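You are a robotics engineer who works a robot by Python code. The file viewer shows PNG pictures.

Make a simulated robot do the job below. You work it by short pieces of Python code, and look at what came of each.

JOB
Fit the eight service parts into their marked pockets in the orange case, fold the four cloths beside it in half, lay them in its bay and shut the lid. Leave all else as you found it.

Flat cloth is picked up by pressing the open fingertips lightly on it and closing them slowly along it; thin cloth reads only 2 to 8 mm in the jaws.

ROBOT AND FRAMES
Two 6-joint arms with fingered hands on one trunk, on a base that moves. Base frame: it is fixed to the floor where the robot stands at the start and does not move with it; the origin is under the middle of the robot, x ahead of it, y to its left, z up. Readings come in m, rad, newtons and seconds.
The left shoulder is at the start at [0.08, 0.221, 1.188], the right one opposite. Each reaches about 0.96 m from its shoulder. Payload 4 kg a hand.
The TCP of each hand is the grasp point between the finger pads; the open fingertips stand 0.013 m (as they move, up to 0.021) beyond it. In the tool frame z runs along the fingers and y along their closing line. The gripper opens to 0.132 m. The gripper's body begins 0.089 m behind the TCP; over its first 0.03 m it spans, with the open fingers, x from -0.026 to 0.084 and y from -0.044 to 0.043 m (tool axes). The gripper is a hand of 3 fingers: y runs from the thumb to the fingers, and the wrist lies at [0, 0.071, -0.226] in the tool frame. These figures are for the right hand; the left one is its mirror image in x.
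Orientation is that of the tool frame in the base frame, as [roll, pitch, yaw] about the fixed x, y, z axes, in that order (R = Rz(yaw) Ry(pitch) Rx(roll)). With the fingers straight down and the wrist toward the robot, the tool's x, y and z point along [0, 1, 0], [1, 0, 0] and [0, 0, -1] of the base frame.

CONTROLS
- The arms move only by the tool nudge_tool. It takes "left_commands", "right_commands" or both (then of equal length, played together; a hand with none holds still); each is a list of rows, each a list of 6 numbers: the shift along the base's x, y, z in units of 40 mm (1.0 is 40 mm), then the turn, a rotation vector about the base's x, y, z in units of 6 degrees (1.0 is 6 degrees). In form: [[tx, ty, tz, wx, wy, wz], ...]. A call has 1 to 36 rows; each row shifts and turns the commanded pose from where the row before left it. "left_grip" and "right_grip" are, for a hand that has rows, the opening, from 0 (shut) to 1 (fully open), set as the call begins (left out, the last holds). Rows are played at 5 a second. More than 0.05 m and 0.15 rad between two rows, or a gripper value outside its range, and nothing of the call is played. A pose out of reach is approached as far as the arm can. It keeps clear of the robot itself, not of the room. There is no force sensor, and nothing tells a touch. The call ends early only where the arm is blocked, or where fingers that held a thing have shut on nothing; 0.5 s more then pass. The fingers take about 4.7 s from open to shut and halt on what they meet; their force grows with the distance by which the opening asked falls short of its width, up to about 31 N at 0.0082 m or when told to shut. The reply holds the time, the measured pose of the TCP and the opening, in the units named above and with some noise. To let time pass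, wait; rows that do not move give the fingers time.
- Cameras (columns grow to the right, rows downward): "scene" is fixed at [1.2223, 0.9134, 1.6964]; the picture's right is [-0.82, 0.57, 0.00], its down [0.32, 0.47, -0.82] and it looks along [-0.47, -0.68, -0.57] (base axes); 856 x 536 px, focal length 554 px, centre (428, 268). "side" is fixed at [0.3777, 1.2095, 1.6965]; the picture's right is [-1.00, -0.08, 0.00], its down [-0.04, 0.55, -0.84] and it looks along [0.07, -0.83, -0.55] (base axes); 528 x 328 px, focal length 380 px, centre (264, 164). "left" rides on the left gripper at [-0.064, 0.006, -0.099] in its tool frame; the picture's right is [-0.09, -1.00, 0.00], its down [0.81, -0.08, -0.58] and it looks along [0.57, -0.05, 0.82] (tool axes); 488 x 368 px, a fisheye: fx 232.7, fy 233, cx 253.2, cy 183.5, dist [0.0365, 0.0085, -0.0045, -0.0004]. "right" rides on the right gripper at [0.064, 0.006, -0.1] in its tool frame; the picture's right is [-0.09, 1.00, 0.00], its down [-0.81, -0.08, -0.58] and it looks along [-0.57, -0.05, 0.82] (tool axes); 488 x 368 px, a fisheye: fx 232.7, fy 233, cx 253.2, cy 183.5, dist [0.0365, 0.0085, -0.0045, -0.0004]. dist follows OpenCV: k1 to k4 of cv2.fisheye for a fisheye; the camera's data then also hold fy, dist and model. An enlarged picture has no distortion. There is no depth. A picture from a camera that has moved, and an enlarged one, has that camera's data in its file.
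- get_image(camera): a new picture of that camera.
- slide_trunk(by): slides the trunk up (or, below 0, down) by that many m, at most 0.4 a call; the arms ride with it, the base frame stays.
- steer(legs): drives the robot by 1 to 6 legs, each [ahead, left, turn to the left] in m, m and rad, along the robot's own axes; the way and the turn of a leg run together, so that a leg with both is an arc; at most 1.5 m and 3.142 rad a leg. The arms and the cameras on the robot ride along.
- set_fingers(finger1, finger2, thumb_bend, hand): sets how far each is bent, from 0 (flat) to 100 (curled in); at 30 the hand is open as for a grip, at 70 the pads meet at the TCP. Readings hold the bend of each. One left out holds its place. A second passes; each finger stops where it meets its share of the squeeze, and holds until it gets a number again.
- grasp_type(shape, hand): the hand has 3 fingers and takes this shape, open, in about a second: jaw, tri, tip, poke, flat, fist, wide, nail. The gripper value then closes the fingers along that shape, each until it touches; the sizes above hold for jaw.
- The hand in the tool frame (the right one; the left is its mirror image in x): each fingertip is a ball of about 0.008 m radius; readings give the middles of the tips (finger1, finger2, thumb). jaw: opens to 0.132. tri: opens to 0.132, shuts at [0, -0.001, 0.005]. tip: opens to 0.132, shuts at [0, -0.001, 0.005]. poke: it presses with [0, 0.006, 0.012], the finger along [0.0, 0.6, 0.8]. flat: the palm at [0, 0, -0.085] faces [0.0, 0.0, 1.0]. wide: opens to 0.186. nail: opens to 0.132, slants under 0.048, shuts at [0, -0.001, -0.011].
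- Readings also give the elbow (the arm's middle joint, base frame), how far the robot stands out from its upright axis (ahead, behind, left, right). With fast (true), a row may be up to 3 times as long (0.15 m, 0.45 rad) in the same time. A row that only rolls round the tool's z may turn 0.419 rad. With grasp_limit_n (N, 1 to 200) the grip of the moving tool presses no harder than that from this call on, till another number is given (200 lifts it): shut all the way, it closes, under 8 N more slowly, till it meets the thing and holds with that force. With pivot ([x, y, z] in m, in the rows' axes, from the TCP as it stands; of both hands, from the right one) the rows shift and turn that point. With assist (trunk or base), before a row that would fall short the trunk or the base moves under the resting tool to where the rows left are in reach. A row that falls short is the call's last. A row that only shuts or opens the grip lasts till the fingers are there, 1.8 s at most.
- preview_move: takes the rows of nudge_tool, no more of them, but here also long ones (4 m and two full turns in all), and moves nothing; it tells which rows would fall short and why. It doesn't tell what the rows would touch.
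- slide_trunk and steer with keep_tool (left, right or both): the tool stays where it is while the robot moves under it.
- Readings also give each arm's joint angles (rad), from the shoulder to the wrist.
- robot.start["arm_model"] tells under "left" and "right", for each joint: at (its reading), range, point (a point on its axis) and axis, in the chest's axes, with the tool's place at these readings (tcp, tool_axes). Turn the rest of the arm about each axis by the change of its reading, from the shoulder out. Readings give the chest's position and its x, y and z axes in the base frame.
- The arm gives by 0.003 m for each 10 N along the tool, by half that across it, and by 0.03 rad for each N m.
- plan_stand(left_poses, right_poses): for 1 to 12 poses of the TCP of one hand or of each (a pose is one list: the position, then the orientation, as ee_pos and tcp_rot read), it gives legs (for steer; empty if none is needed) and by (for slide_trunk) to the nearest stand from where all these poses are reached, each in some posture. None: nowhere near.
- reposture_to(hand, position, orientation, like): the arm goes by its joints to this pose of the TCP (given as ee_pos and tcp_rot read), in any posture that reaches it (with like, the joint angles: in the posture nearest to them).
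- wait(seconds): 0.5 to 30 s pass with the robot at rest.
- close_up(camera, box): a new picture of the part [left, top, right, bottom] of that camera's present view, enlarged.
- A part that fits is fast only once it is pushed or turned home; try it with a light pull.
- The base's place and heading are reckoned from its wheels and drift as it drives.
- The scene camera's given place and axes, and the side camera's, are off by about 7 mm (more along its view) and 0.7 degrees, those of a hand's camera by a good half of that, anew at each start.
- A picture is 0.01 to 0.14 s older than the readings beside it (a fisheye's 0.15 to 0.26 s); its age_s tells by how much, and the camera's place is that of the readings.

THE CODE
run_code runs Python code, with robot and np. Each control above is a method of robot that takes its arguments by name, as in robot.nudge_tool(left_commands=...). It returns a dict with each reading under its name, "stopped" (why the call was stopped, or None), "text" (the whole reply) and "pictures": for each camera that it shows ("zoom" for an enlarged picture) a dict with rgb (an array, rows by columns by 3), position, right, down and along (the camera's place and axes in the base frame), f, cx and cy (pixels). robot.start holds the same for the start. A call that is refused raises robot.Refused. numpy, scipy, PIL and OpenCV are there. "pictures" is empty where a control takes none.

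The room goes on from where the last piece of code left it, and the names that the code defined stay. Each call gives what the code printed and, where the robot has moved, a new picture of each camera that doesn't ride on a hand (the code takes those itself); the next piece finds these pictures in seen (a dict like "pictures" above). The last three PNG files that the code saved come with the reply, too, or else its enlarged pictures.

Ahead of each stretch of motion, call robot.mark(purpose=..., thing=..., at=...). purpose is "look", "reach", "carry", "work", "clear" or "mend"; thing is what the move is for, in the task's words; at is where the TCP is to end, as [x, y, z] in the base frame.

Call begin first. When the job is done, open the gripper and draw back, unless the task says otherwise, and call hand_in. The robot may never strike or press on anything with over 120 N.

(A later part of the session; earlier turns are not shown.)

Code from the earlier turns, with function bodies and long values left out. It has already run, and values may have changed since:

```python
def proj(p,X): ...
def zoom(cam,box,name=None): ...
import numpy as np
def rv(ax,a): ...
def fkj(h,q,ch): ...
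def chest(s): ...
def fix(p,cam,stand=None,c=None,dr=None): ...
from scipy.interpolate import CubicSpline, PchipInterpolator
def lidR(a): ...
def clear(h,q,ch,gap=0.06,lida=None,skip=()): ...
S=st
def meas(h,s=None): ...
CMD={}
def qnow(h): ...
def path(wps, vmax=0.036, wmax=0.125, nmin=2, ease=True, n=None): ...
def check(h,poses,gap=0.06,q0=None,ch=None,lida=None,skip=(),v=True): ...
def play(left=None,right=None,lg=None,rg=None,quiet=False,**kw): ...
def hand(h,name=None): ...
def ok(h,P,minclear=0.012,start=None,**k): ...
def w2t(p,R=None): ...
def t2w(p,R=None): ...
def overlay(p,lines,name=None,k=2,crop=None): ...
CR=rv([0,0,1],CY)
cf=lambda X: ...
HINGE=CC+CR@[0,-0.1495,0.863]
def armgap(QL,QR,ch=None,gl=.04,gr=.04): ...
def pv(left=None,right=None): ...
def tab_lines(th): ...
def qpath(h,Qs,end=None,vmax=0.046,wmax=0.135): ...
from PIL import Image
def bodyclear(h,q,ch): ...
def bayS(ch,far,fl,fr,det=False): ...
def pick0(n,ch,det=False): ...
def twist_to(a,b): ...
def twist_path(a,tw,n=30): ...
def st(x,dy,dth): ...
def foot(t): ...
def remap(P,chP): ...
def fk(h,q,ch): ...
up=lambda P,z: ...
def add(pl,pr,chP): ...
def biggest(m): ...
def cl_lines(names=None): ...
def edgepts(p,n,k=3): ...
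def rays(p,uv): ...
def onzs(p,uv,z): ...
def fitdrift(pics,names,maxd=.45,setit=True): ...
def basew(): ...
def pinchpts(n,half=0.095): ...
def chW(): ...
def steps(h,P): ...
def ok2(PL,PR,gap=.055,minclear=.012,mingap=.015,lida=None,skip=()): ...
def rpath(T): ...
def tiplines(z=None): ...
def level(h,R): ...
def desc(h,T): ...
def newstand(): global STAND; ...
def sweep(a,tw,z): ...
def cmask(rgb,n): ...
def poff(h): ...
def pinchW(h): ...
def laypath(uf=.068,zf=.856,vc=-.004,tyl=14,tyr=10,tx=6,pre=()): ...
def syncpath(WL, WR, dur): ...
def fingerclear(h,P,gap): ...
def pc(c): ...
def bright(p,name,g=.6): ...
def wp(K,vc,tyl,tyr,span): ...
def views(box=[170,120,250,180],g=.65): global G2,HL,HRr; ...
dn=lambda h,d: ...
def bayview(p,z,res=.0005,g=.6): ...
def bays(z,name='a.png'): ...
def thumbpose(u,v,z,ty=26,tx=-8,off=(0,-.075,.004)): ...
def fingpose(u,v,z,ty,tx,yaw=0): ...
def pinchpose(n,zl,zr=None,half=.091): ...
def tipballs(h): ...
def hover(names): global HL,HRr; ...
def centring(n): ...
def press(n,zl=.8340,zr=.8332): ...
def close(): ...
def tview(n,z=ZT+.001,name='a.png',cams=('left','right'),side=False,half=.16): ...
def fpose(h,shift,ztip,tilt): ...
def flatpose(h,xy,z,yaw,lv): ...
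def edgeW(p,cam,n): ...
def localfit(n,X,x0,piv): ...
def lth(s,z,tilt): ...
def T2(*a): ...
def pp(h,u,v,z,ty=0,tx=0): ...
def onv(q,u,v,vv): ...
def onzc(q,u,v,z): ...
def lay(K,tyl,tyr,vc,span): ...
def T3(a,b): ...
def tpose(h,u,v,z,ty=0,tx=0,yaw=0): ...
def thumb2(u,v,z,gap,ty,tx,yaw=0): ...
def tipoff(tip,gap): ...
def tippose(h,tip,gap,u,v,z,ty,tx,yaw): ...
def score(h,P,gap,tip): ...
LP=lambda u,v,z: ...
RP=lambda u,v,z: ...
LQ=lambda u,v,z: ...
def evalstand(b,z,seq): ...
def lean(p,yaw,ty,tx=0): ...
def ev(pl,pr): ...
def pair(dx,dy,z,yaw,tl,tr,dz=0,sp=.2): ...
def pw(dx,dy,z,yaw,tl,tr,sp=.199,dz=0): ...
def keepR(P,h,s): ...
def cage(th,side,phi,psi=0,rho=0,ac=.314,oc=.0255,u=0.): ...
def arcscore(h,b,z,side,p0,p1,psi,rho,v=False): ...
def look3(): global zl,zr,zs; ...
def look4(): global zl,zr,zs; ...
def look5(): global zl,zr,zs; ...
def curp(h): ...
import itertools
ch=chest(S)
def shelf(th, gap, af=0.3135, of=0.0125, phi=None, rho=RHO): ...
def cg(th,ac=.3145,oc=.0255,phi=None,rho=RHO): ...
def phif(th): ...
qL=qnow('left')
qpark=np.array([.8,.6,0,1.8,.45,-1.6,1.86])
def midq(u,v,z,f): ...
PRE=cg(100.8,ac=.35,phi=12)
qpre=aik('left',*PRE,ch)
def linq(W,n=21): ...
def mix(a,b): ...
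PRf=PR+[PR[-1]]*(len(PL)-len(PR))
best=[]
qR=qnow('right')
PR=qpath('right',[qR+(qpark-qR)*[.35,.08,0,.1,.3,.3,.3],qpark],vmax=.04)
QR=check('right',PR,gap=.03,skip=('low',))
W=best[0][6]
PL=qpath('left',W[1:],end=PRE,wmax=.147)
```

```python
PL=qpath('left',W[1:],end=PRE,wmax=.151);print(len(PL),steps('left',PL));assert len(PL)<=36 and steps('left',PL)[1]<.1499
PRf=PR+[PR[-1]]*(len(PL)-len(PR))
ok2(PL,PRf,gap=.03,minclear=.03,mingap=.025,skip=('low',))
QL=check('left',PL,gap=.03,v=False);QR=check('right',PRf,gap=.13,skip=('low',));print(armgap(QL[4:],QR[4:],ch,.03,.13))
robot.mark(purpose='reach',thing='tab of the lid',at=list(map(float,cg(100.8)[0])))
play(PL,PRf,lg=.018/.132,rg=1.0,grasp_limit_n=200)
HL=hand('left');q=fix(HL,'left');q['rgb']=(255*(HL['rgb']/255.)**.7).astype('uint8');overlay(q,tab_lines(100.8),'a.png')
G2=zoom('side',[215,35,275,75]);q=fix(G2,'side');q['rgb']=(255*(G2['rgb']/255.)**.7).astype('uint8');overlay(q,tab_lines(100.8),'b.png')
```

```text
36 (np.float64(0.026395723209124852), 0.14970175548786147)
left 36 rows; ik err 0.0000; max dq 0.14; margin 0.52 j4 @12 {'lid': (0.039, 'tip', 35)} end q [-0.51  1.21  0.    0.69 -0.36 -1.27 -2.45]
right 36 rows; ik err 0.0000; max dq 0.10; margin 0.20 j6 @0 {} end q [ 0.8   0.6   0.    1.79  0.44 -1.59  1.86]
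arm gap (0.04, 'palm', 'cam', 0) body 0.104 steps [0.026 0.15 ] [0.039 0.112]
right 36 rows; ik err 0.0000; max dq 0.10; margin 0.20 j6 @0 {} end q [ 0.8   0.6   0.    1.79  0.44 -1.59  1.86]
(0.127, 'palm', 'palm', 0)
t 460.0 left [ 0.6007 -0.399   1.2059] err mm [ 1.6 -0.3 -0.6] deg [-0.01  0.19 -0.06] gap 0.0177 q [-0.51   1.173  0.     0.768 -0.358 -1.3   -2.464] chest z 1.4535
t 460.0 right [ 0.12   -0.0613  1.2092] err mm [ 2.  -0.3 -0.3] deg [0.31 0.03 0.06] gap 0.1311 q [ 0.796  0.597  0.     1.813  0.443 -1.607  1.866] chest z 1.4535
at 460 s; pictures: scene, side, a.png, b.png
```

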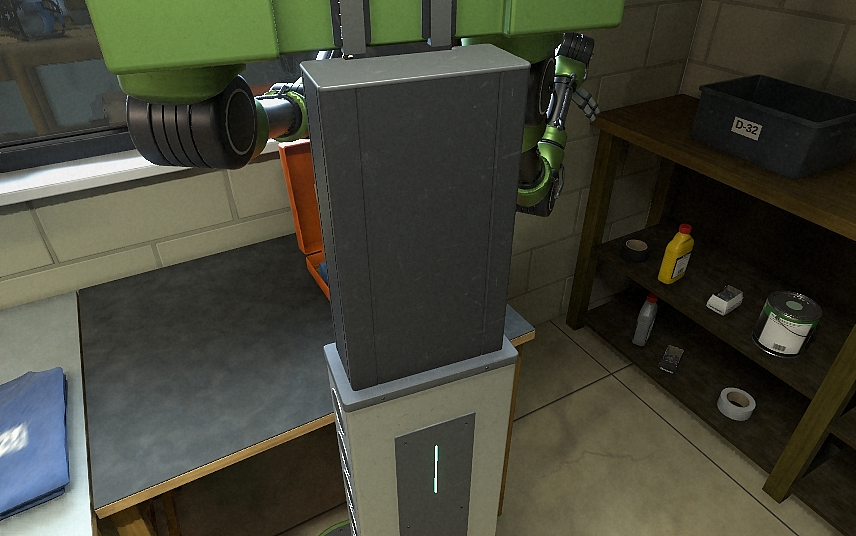

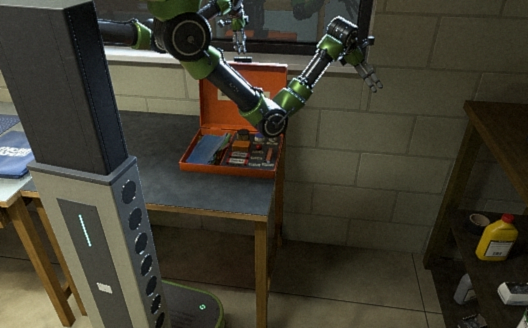

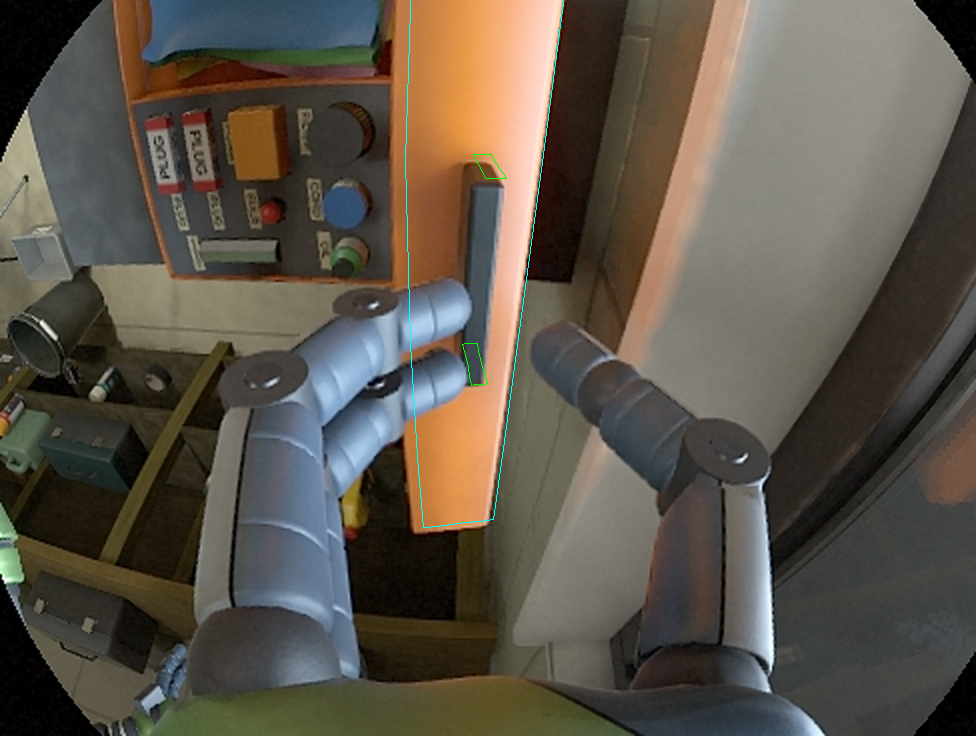

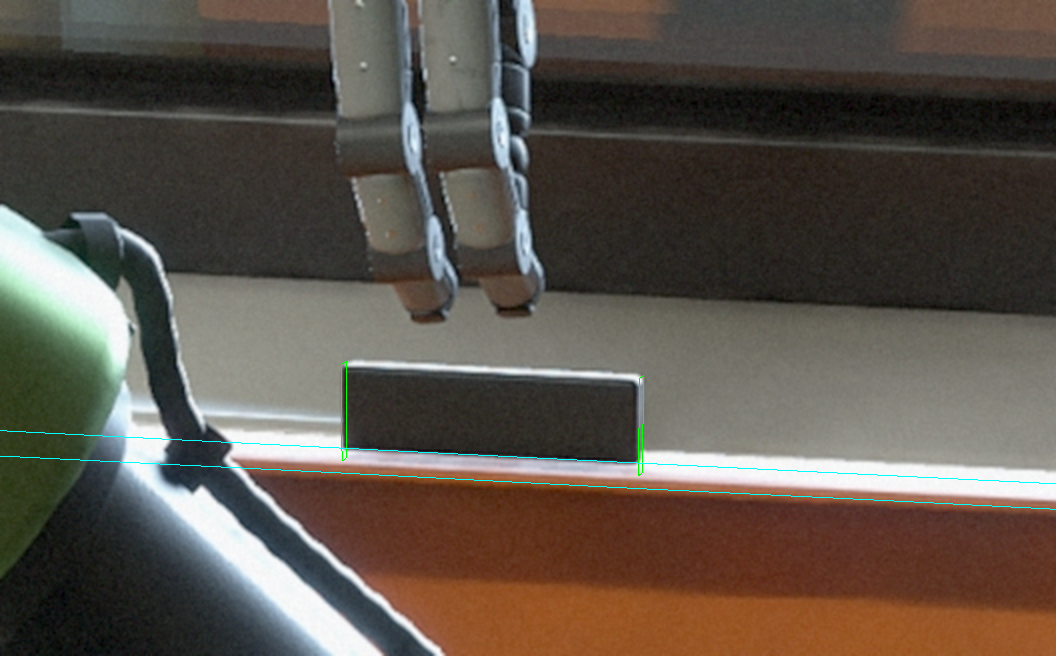

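```python
zt=zoom('left',[205,60,285,200]);bright(zt,'a.png',.7)
zs=zoom('side',[176,122,236,176]);bright(zs,'b.png',.65)
zu=zoom('left',[50,0,210,145]);bright(zu,'c.png',.7)
```

```text
at 460 s; pictures: a.png, b.png, c.png
```

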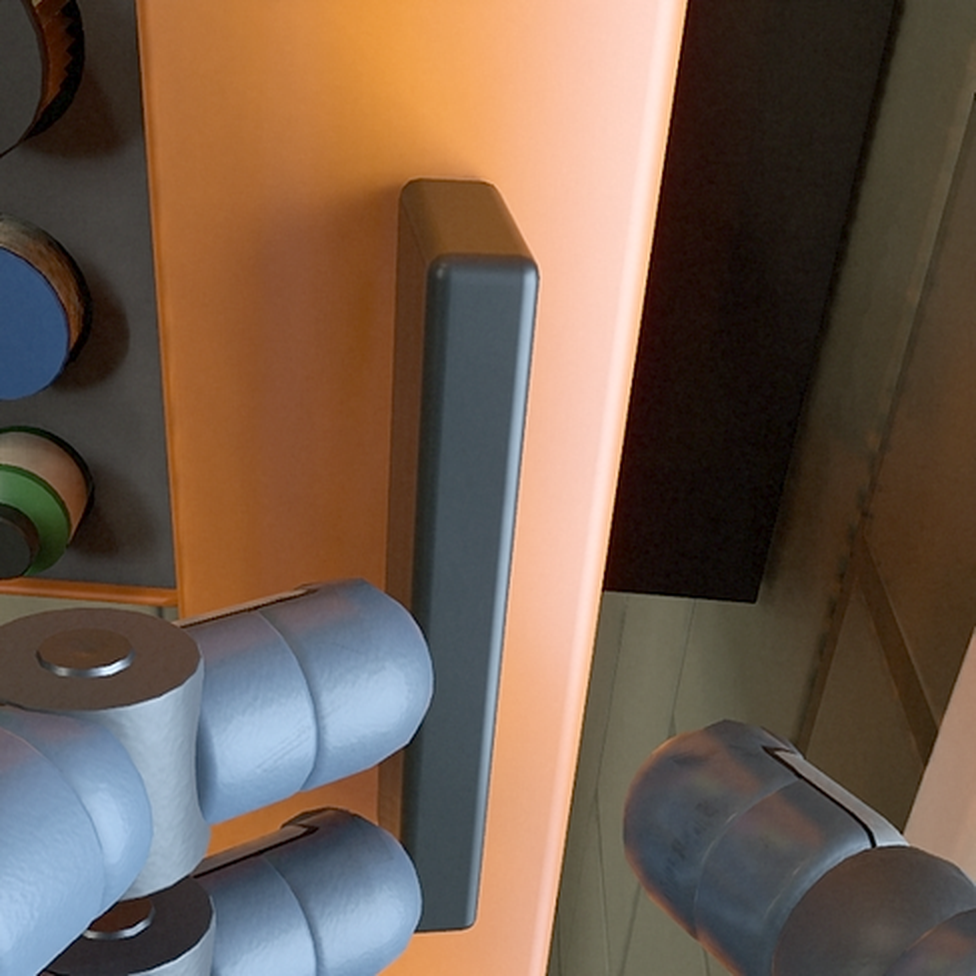

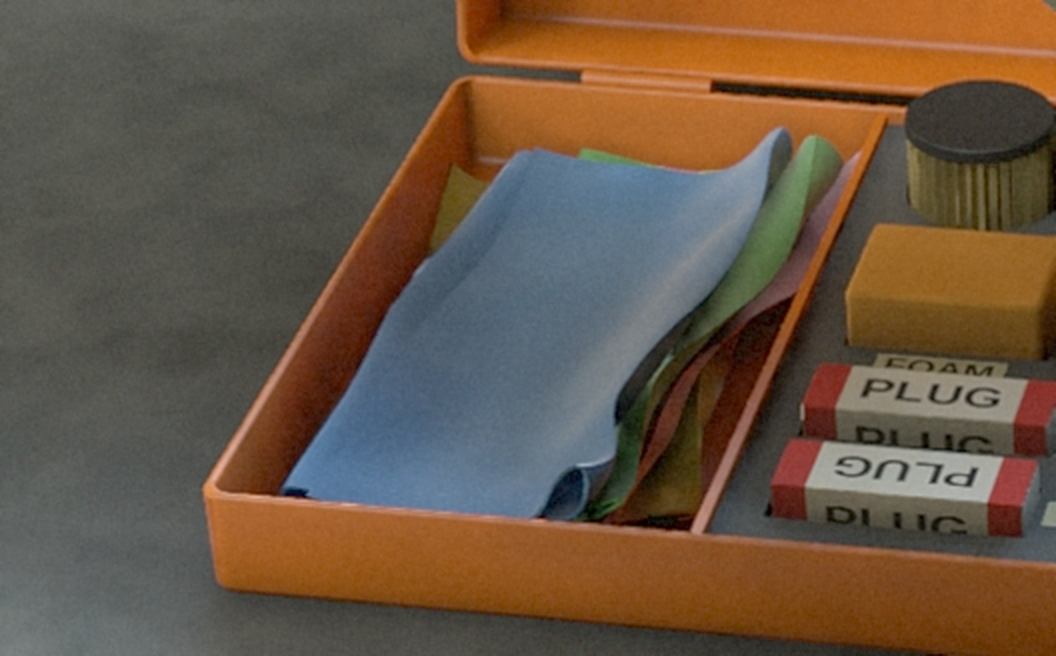

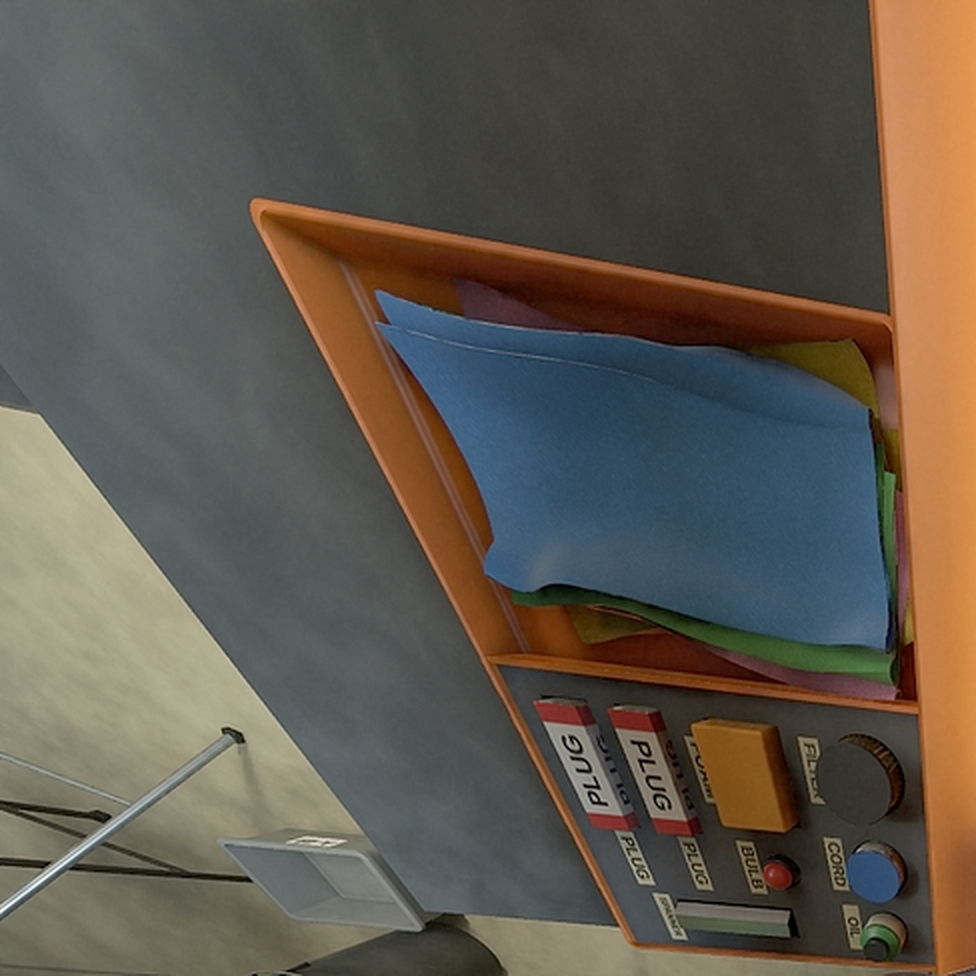

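```python
from scipy.optimize import least_squares
qt=fix(zt,'left');Rl=lidR(100.8)
M=np.array([[.04,.3225,.021],[.04,.3225,.030],[-.04,.3225,.030],[.04,.301,.021],[.04,.301,.030]]);U=np.array([[427,257],[541,259],[477,931],[399,180],[494,180]])/2
r=least_squares(lambda d:(proj(qt,HINGE+(M+d)@Rl.T)-U).ravel(),np.zeros(3));print(np.round(r.x,4),np.round(r.fun,1))
p,R=t2w(*meas('left'));print('tips in lid frame',np.round([(p+R@np.array(t)-HINGE)@Rl for t in S['left_fingertips']],4))
p,R=t2w(*CMD['left']);print('cmd tips',np.round([(p+R@np.array(t)-HINGE)@Rl for t in S['left_fingertips']],4))
# where the tips show in the picture, as a check of the camera's own offset
p,R=t2w(*meas('left'));print(np.round(2*proj(qt,np.array([p+R@np.array(t) for t in S['left_fingertips']]))))
```

```text
[-0.0019 -0.0013 -0.0018] [ 2.6  0.6 -2.5  0.7  0.8  0.3  0.1 -1.6 -1.  -0.1]
tips in lid frame [[ 0.0133  0.3439  0.0095]
 [-0.0108  0.3474  0.0086]
 [ 0.0011  0.354   0.0435]]
cmd tips [[ 0.0117  0.3445  0.0092]
 [-0.0124  0.3479  0.0084]
 [-0.0005  0.3545  0.0432]]
[[344. 658.]
 [338. 900.]
 [741. 824.]]
at 460 s; pictures: none, as the robot has not moved
```

```python
def phif(th): return np.interp(th,[0,60,100.8],[-28,-3,8])
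INS=path([CMD['left'],cg(100.8,ac=.33,oc=.0245,phi=10),cg(100.8,ac=.3135,oc=.0245)],vmax=.012,n=4)
TH1=np.array([100.0,98,94.5,90,85,80,75,70,65.5,62.5])
A1=[cg(t,ac=.3138,oc=.0245) for t in TH1]
TH2=np.array([60,56,51,46,41,36,31,26,21,16.5,12,8.5,5.5,3,1.3,0.3,0,0])
G2_=np.interp(np.arange(len(TH2)),[0,5],[.02,.042])
A2=[shelf(t,g,af=.3143,of=np.interp(i,[0,3,15,17],[.009,.012,.012,.007])) for i,(t,g) in enumerate(zip(TH2,G2_))]
P=INS+A1;la=[100.8]*len(INS)+list(TH1)
sk=(('tip','lid'),('fing','lid'))
ok('left',P,gap=.018,lida=la,skip=sk);print(steps('left',P))
Q=check('left',P+A2,gap=.042,lida=la+list(TH2),skip=sk);print(steps('left',P+A2),armgap(Q,[qnow('right')],chest(S),.042,.13),min(bodyclear('left',q,chest(S)) for q in Q))
for (p,R),t,g in list(zip(P+A2,la+list(TH2),[.018]*len(P)+list(G2_)))[3::3]:
    p,R=t2w(p,R);print(t,np.round([(p+R@np.array(x)-HINGE)@lidR(t) for x in([.012,g/2+.008,.005],[-.012,g/2+.008,.005],[0,-g/2-.008,.004])],4)[:,1:].ravel())
robot.mark(purpose='reach',thing='tab of the lid',at=list(map(float,INS[-1][0])))
play(INS)
robot.mark(purpose='work',thing='lid of the orange case',at=list(map(float,A2[-1][0])))
play(A1)
HL=hand('left');q=fix(HL,'left');q['rgb']=(255*(HL['rgb']/255.)**.7).astype('uint8');overlay(q,tab_lines(62),'a.png')
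```

```text
left 14 rows; ik err 0.0001; max dq 0.18; margin 0.53 j6 @9 {} end q [-0.89  0.49  0.    1.78 -0.84 -1.43 -2.36]
(np.float64(0.027743038326802284), 0.06373873983998908)
left 32 rows; ik err 0.0001; max dq 0.18; margin 0.44 j6 @31 {} end q [-1.42  0.22  0.    0.99 -1.8  -1.57 -1.15]
(np.float64(0.027743038326802284), 0.06373873983998908) (0.062, 'wrist', 'upper', 19) 0.06474982063072537
100.8 [0.3119 0.0076 0.3094 0.0079 0.3164 0.0413]
94.5 [0.3127 0.0075 0.3102 0.0078 0.3162 0.0413]
80.0 [0.3138 0.0075 0.3113 0.0076 0.315  0.0415]
65.5 [0.315  0.0075 0.3125 0.0075 0.3138 0.0415]
56.0 [0.3156 0.0101 0.313  0.0099 0.312  0.0503]
41.0 [0.3155 0.0122 0.3131 0.0118 0.3051 0.0648]
26.0 [0.3155 0.0124 0.3131 0.0116 0.2981 0.0677]
12.0 [0.3155 0.0125 0.3131 0.0115 0.2926 0.0658]
3.0 [0.3154 0.0126 0.3132 0.0114 0.2891 0.0642]
0.0 [0.3154 0.0101 0.3132 0.0089 0.2879 0.0612]
t 461.2 left [ 0.6017 -0.3919  1.1703] err mm [ 2.  -0.7 -0.5] deg [ 0.09  0.07 -0.03] gap 0.0177 q [-0.501  1.175  0.     0.67  -0.319 -1.267 -2.447] chest z 1.4536
t 464.0 left [ 0.6189 -0.1837  1.1563] err mm [ 2.3  0.1 -0.4] deg [-0.    0.02 -0.15] gap 0.0198 q [-0.89   0.478  0.     1.796 -0.841 -1.433 -2.36 ] chest z 1.4536
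at 464 s; pictures: scene, side, a.png
```

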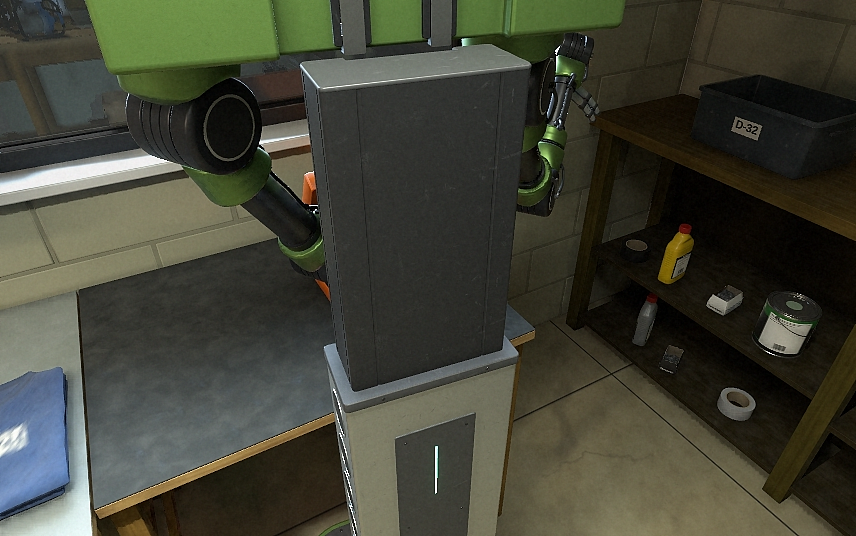

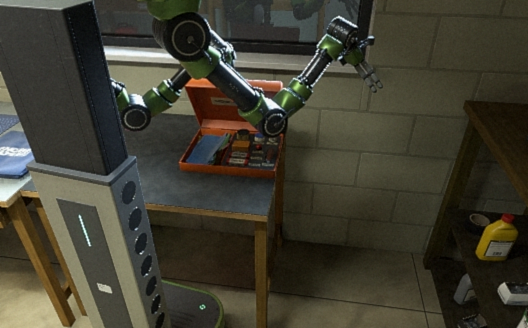

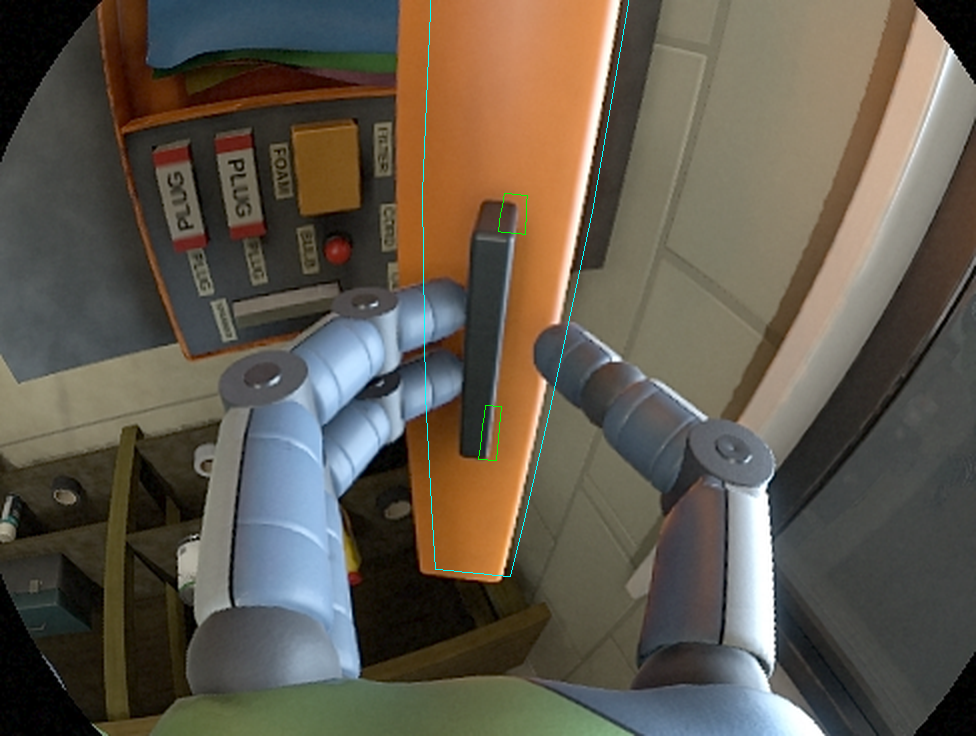

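```python
zt=zoom('left',[200,85,290,245]);bright(zt,'a.png',.7)
p,R=t2w(*meas('left'));print('tips in lid frame',np.round([(p+R@np.array(t)-HINGE)@lidR(61.3) for t in S['left_fingertips']],4))
qt=fix(zt,'left');print(np.round(2*proj(qt,HINGE+M@lidR(61.3).T)))
```

```text
tips in lid frame [[ 0.0139  0.312   0.0134]
 [-0.0101  0.3156  0.0135]
 [ 0.0017  0.3126  0.0489]]
[[435. 206.]
 [557. 220.]
 [487. 887.]
 [467.  99.]
 [571. 111.]]
at 464 s; pictures: a.png
```

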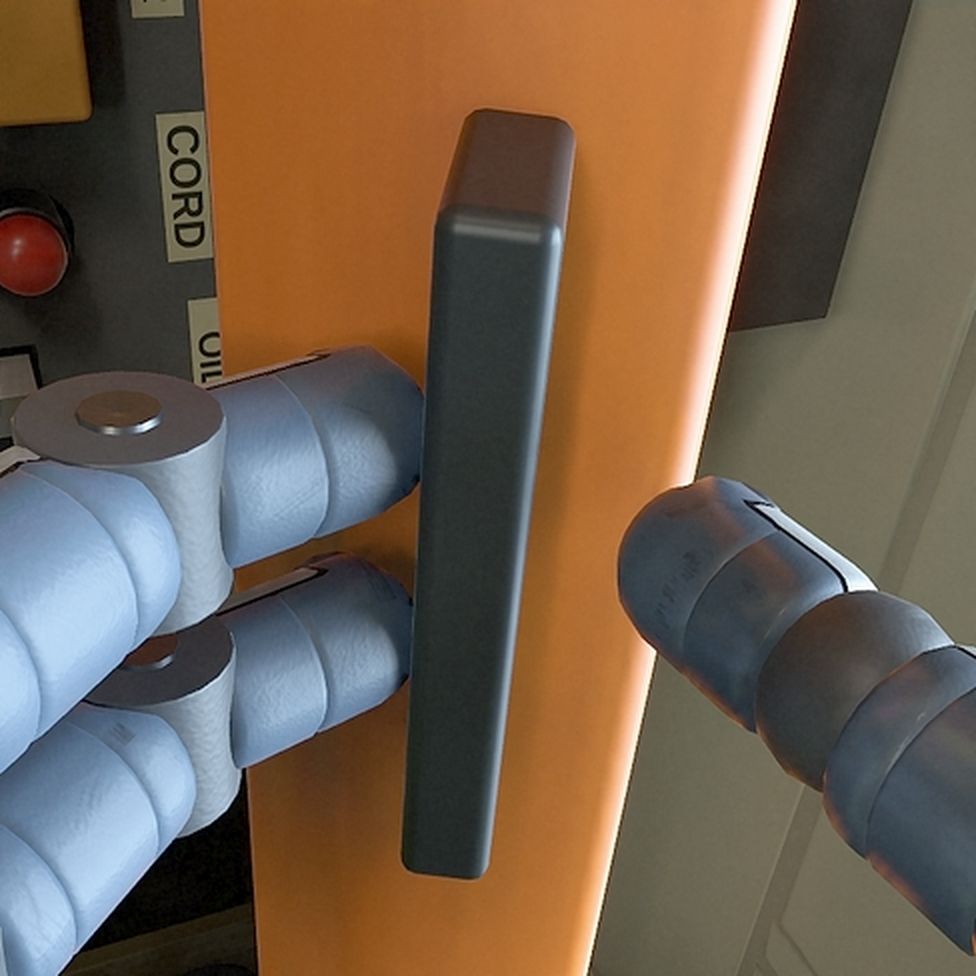

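```python
A2=[shelf(t,g,af=.3138,of=np.interp(i,[0,3,15,17],[.009,.012,.012,.007])) for i,(t,g) in enumerate(zip(TH2,G2_))]
ok('left',A2,gap=.042,lida=list(TH2),skip=sk)
play(A2,lg=.042/.132)
HL=hand('left');q=fix(HL,'left');q['rgb']=(255*(HL['rgb']/255.)**.7).astype('uint8');overlay(q,tab_lines(0),'a.png')
zs=zoom('side',[170,110,290,190]);bright(zs,'b.png',.7)
p,R=t2w(*meas('left'));print('tips in lid frame',np.round([(p+R@np.array(t)-HINGE)@lidR(0) for t in S['left_fingertips']],4))
```

```text
left 18 rows; ik err 0.0001; max dq 0.11; margin 0.44 j6 @17 {} end q [-1.42  0.22  0.    0.99 -1.8  -1.57 -1.15]
t 468.8 left [ 0.6335 -0.005   0.8971] err mm [ 2.2 -0.1 -0.8] deg [ 0.09 -0.08  0.07] gap 0.0426 q [-1.421  0.215  0.     1.002 -1.798 -1.567 -1.157] chest z 1.4536
tips in lid frame [[ 0.0136  0.3134  0.0061]
 [-0.0096  0.3152  0.0065]
 [ 0.0016  0.2876  0.059 ]]
at 469 s; pictures: scene, side, a.png, b.png
```

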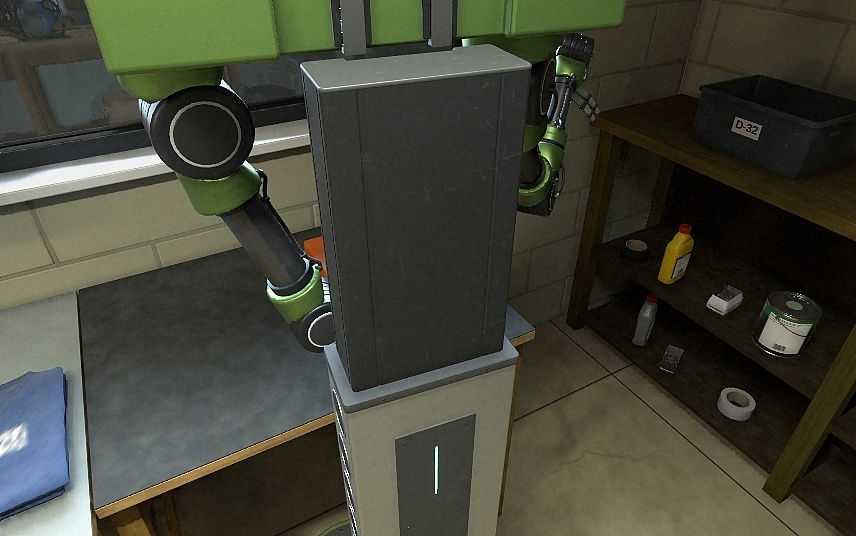

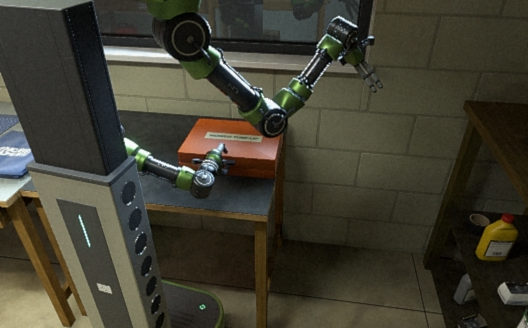

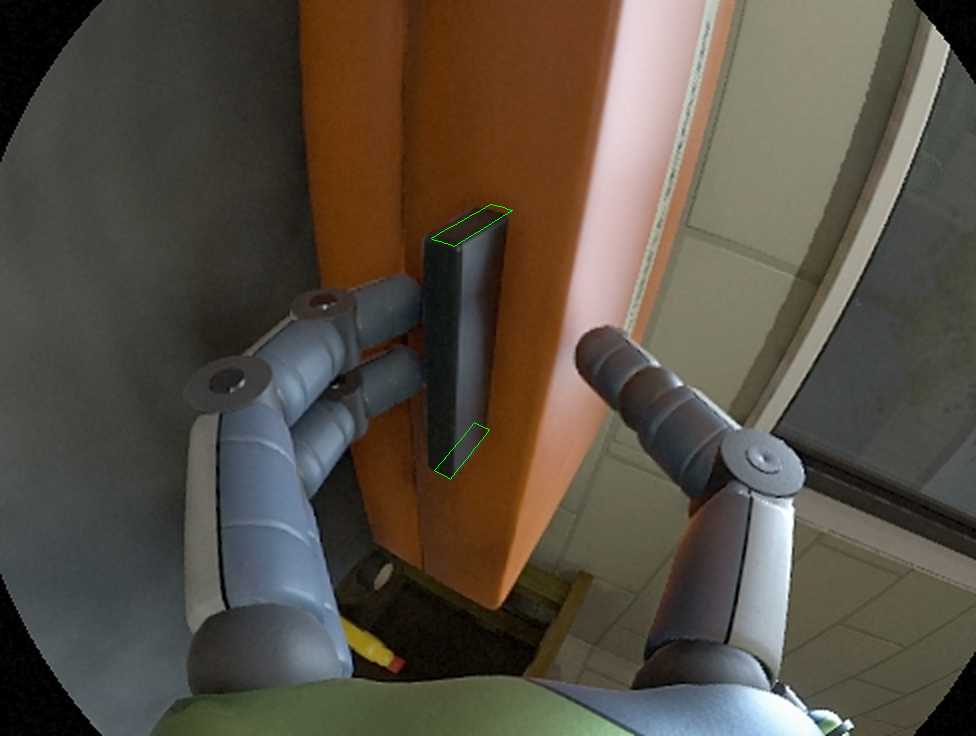

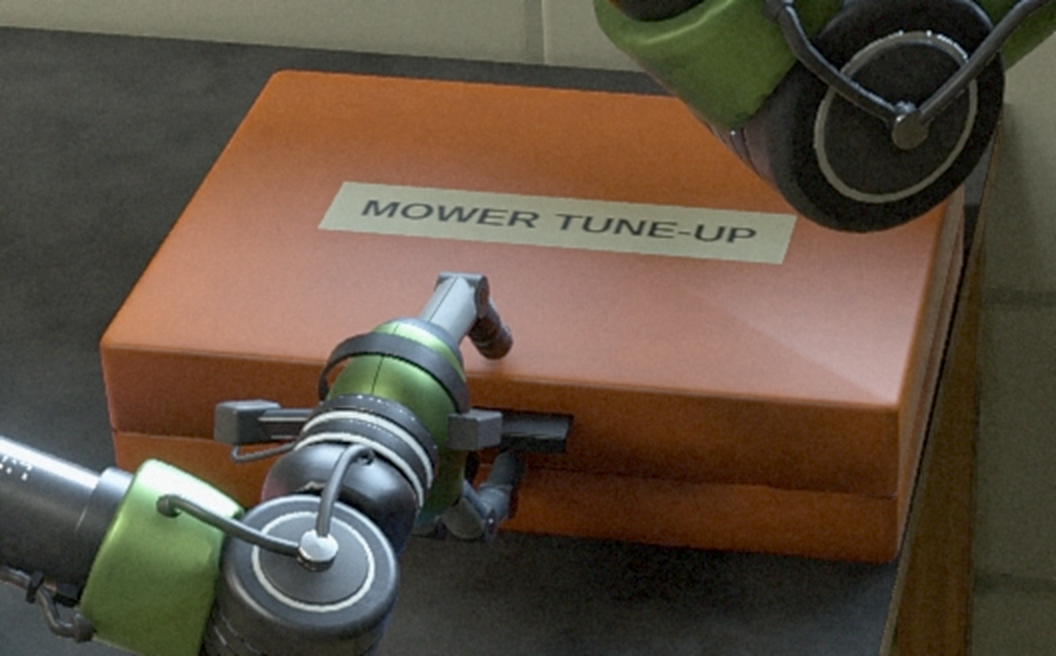

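```python
p0,R0=t2w(*CMD['left'])
def outp(du,dv,dz,dtau): return w2t(p0+CR@np.array([du,dv,dz]),rv(CR[:,0],np.radians(dtau))@R0)
OUT=path([CMD['left'],outp(0,.026,.001,1),outp(.004,.052,.03,6),outp(.025,.068,.09,15),outp(.06,.075,.15,24)],vmax=.022)
Q=check('left',OUT,gap=.06,lida=0,skip=('low',));print(len(OUT),steps('left',OUT),armgap(Q,[qnow('right')],chest(S),.13,.13),min(bodyclear('left',q,chest(S)) for q in Q))
for i,((p,R),q) in enumerate(zip(OUT,Q)):
    g=min(.132,.042+.028*.2*(i+1));p,R=t2w(p,R)
    print(i,np.round([(p+R@np.array(x)-HINGE)@lidR(0) for x in([.012,g/2+.008,.005],[0,-g/2-.008,.004])],3)[:,1:].ravel(),{k:(round(float(d),3),n) for k,(d,n) in clear('left',q,chW(),g,0,('low',)).items() if d<.05})
pv(OUT)
```

```text
left 11 rows; ik err 0.0000; max dq 0.13; margin 0.33 j1 @5 {'table': (0.031, 'fing', 0), 'case': (0.025, 'tip', 0), 'lid': (0.011, 'tip', 0)} end q [-1.52  0.01  0.    1.98 -1.38 -1.66 -1.89]
11 (np.float64(0.020966880813263655), 0.050339127193398614) (0.103, 'wrist', 'upper', 10) 0.054565067756161545
0 [0.328 0.005 0.297 0.061] {'table': (0.034, 'fing'), 'case': (0.023, 'tip'), 'lid': (0.006, 'tip')}
1 [0.351 0.006 0.316 0.066] {'table': (0.037, 'fing'), 'case': (0.045, 'tip'), 'lid': (0.019, 'tip')}
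2 [0.367 0.02  0.327 0.083] {'lid': (0.038, 'tip')}
3 [0.38  0.037 0.333 0.103] {}
4 [0.389 0.055 0.336 0.123] {}
5 [0.397 0.073 0.337 0.142] {}
6 [0.404 0.092 0.337 0.162] {}
7 [0.41  0.11  0.336 0.181] {}
8 [0.416 0.128 0.334 0.198] {}
9 [0.421 0.14  0.332 0.212] {}
10 [0.424 0.145 0.33  0.219] {}
at 469 s; pictures: scene, side
```

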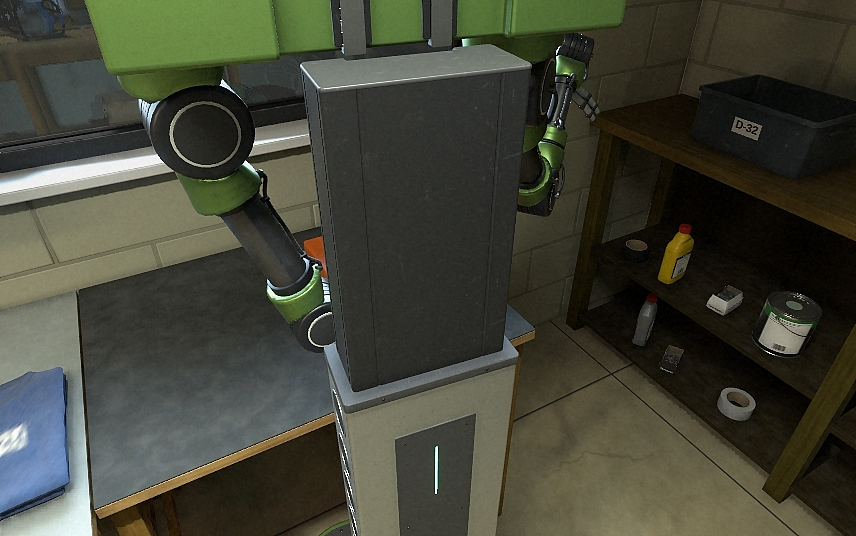

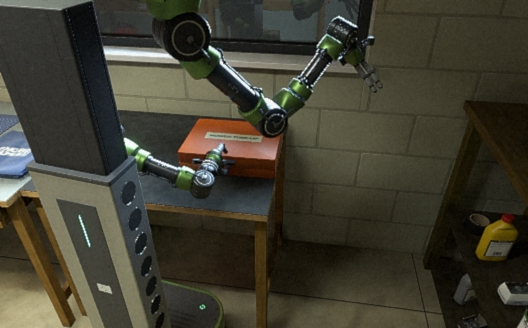

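```python
zseam=zoom('left',[130,0,290,130]);bright(zseam,'a.png',.6)
OUT=path([CMD['left'],outp(0,.026,.001,1),outp(.004,.052,.03,6),outp(.028,.068,.10,16),outp(.07,.075,.18,27)],vmax=.022)
ok('left',OUT,gap=.06,lida=0,skip=sk)
Q=check('left',OUT,gap=.13,lida=0,v=False);g=armgap(Q,[qnow('right')],chest(S),.13,.13);b=min(bodyclear('left',q,chest(S)) for q in Q);print(g,b);assert g[0]>.04 and b>.04
robot.mark(purpose='clear',thing='lid of the orange case',at=list(map(float,OUT[-1][0])))
play(OUT,lg=1.0)
zs=zoom('side',[165,105,295,195]);bright(zs,'b.png',.65)
HL=hand('left');bright(HL,'c.png',.65)
```

```text
left 13 rows; ik err 0.0000; max dq 0.13; margin 0.31 j6 @12 {} end q [-1.5   0.02  0.    2.09 -1.34 -1.7  -2.  ]
(0.09, 'wrist', 'upper', 12) 0.0546451521627043
t 471.9 left [0.7091 0.0638 1.0783] err mm [ 2.  -0.4  0.4] deg [0.   0.07 0.11] gap 0.1316 q [-1.506  0.014  0.     2.096 -1.349 -1.703 -2.002] chest z 1.4536
at 472 s; pictures: scene, side, a.png, b.png, c.png
```

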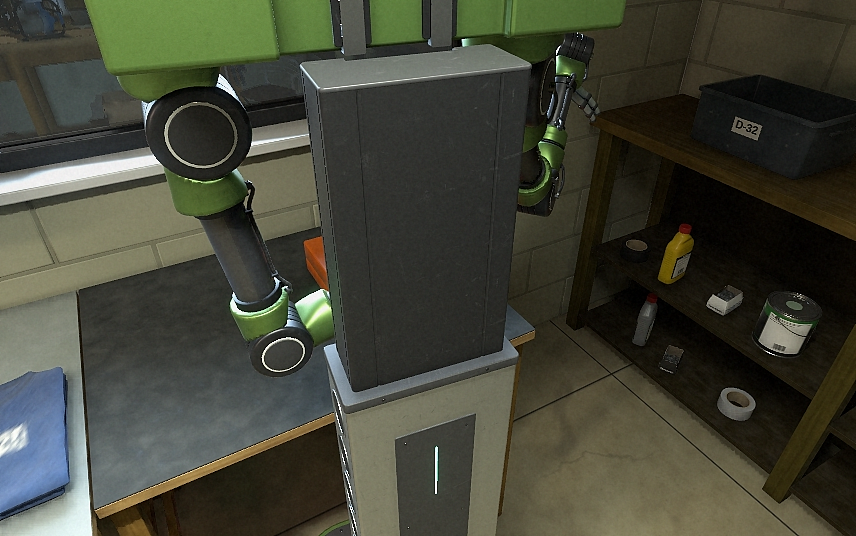

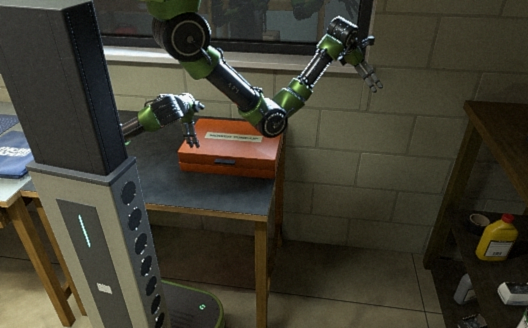

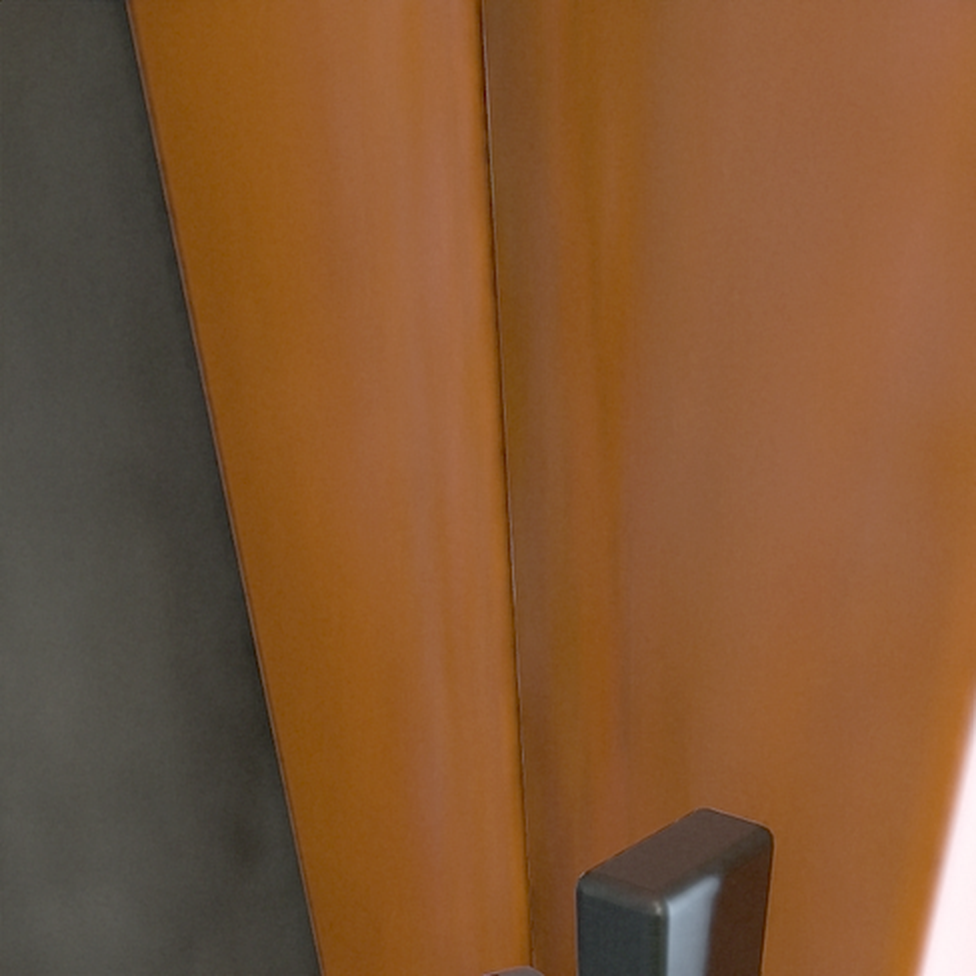

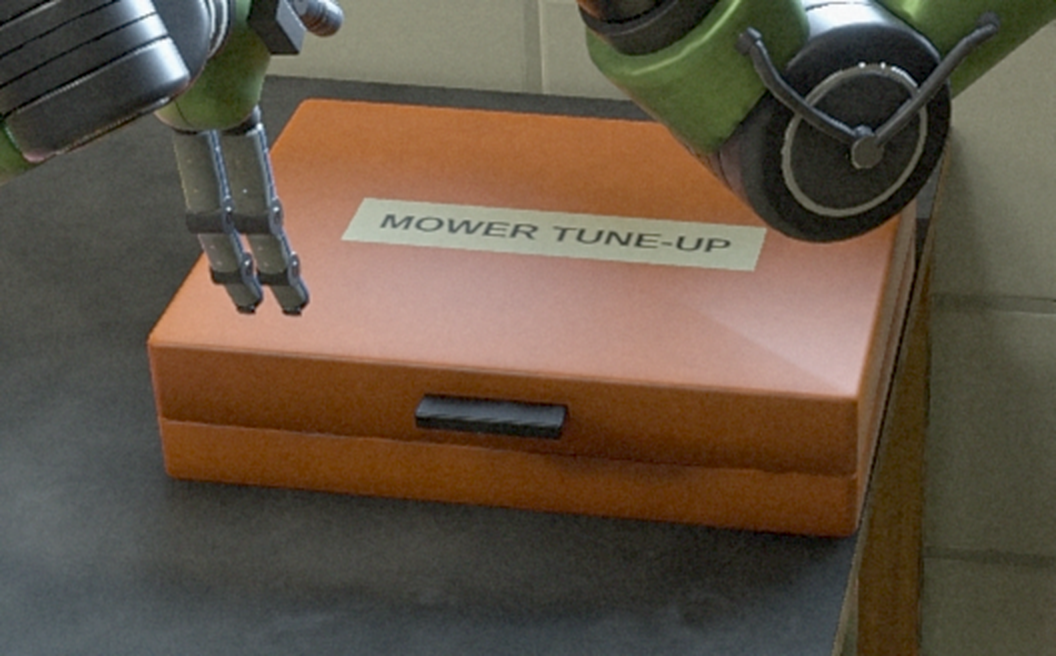

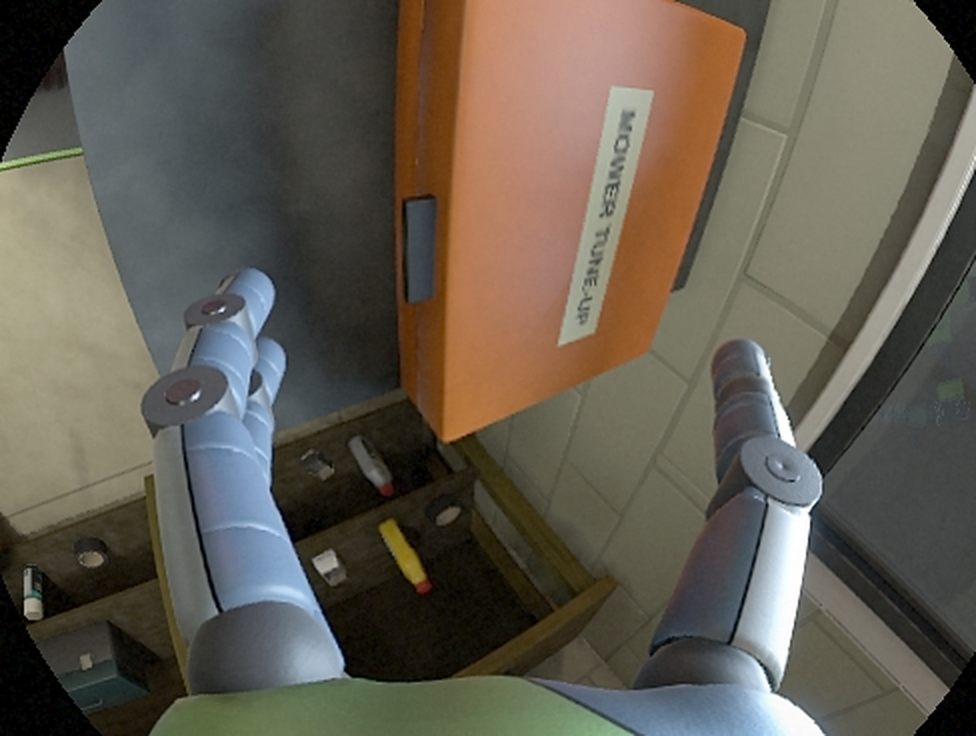

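```python
st=robot.start['pictures']
for cam,n in(('scene','a.png'),('side','b.png')):
    now=robot.get_image(camera=cam)['pictures'][cam]['rgb']
    im=np.vstack([st[cam]['rgb'],now]);im=Image.fromarray((255*(im/255.)**.75).astype('uint8'))
    if cam=='side':im=im.resize((im.width*2,im.height*2),Image.LANCZOS)
    im.save(n)
print(S['left_finger_gap'],S['right_finger_gap'])
```

```text
0.1316 0.1311
at 472 s; pictures: a.png, b.png
```

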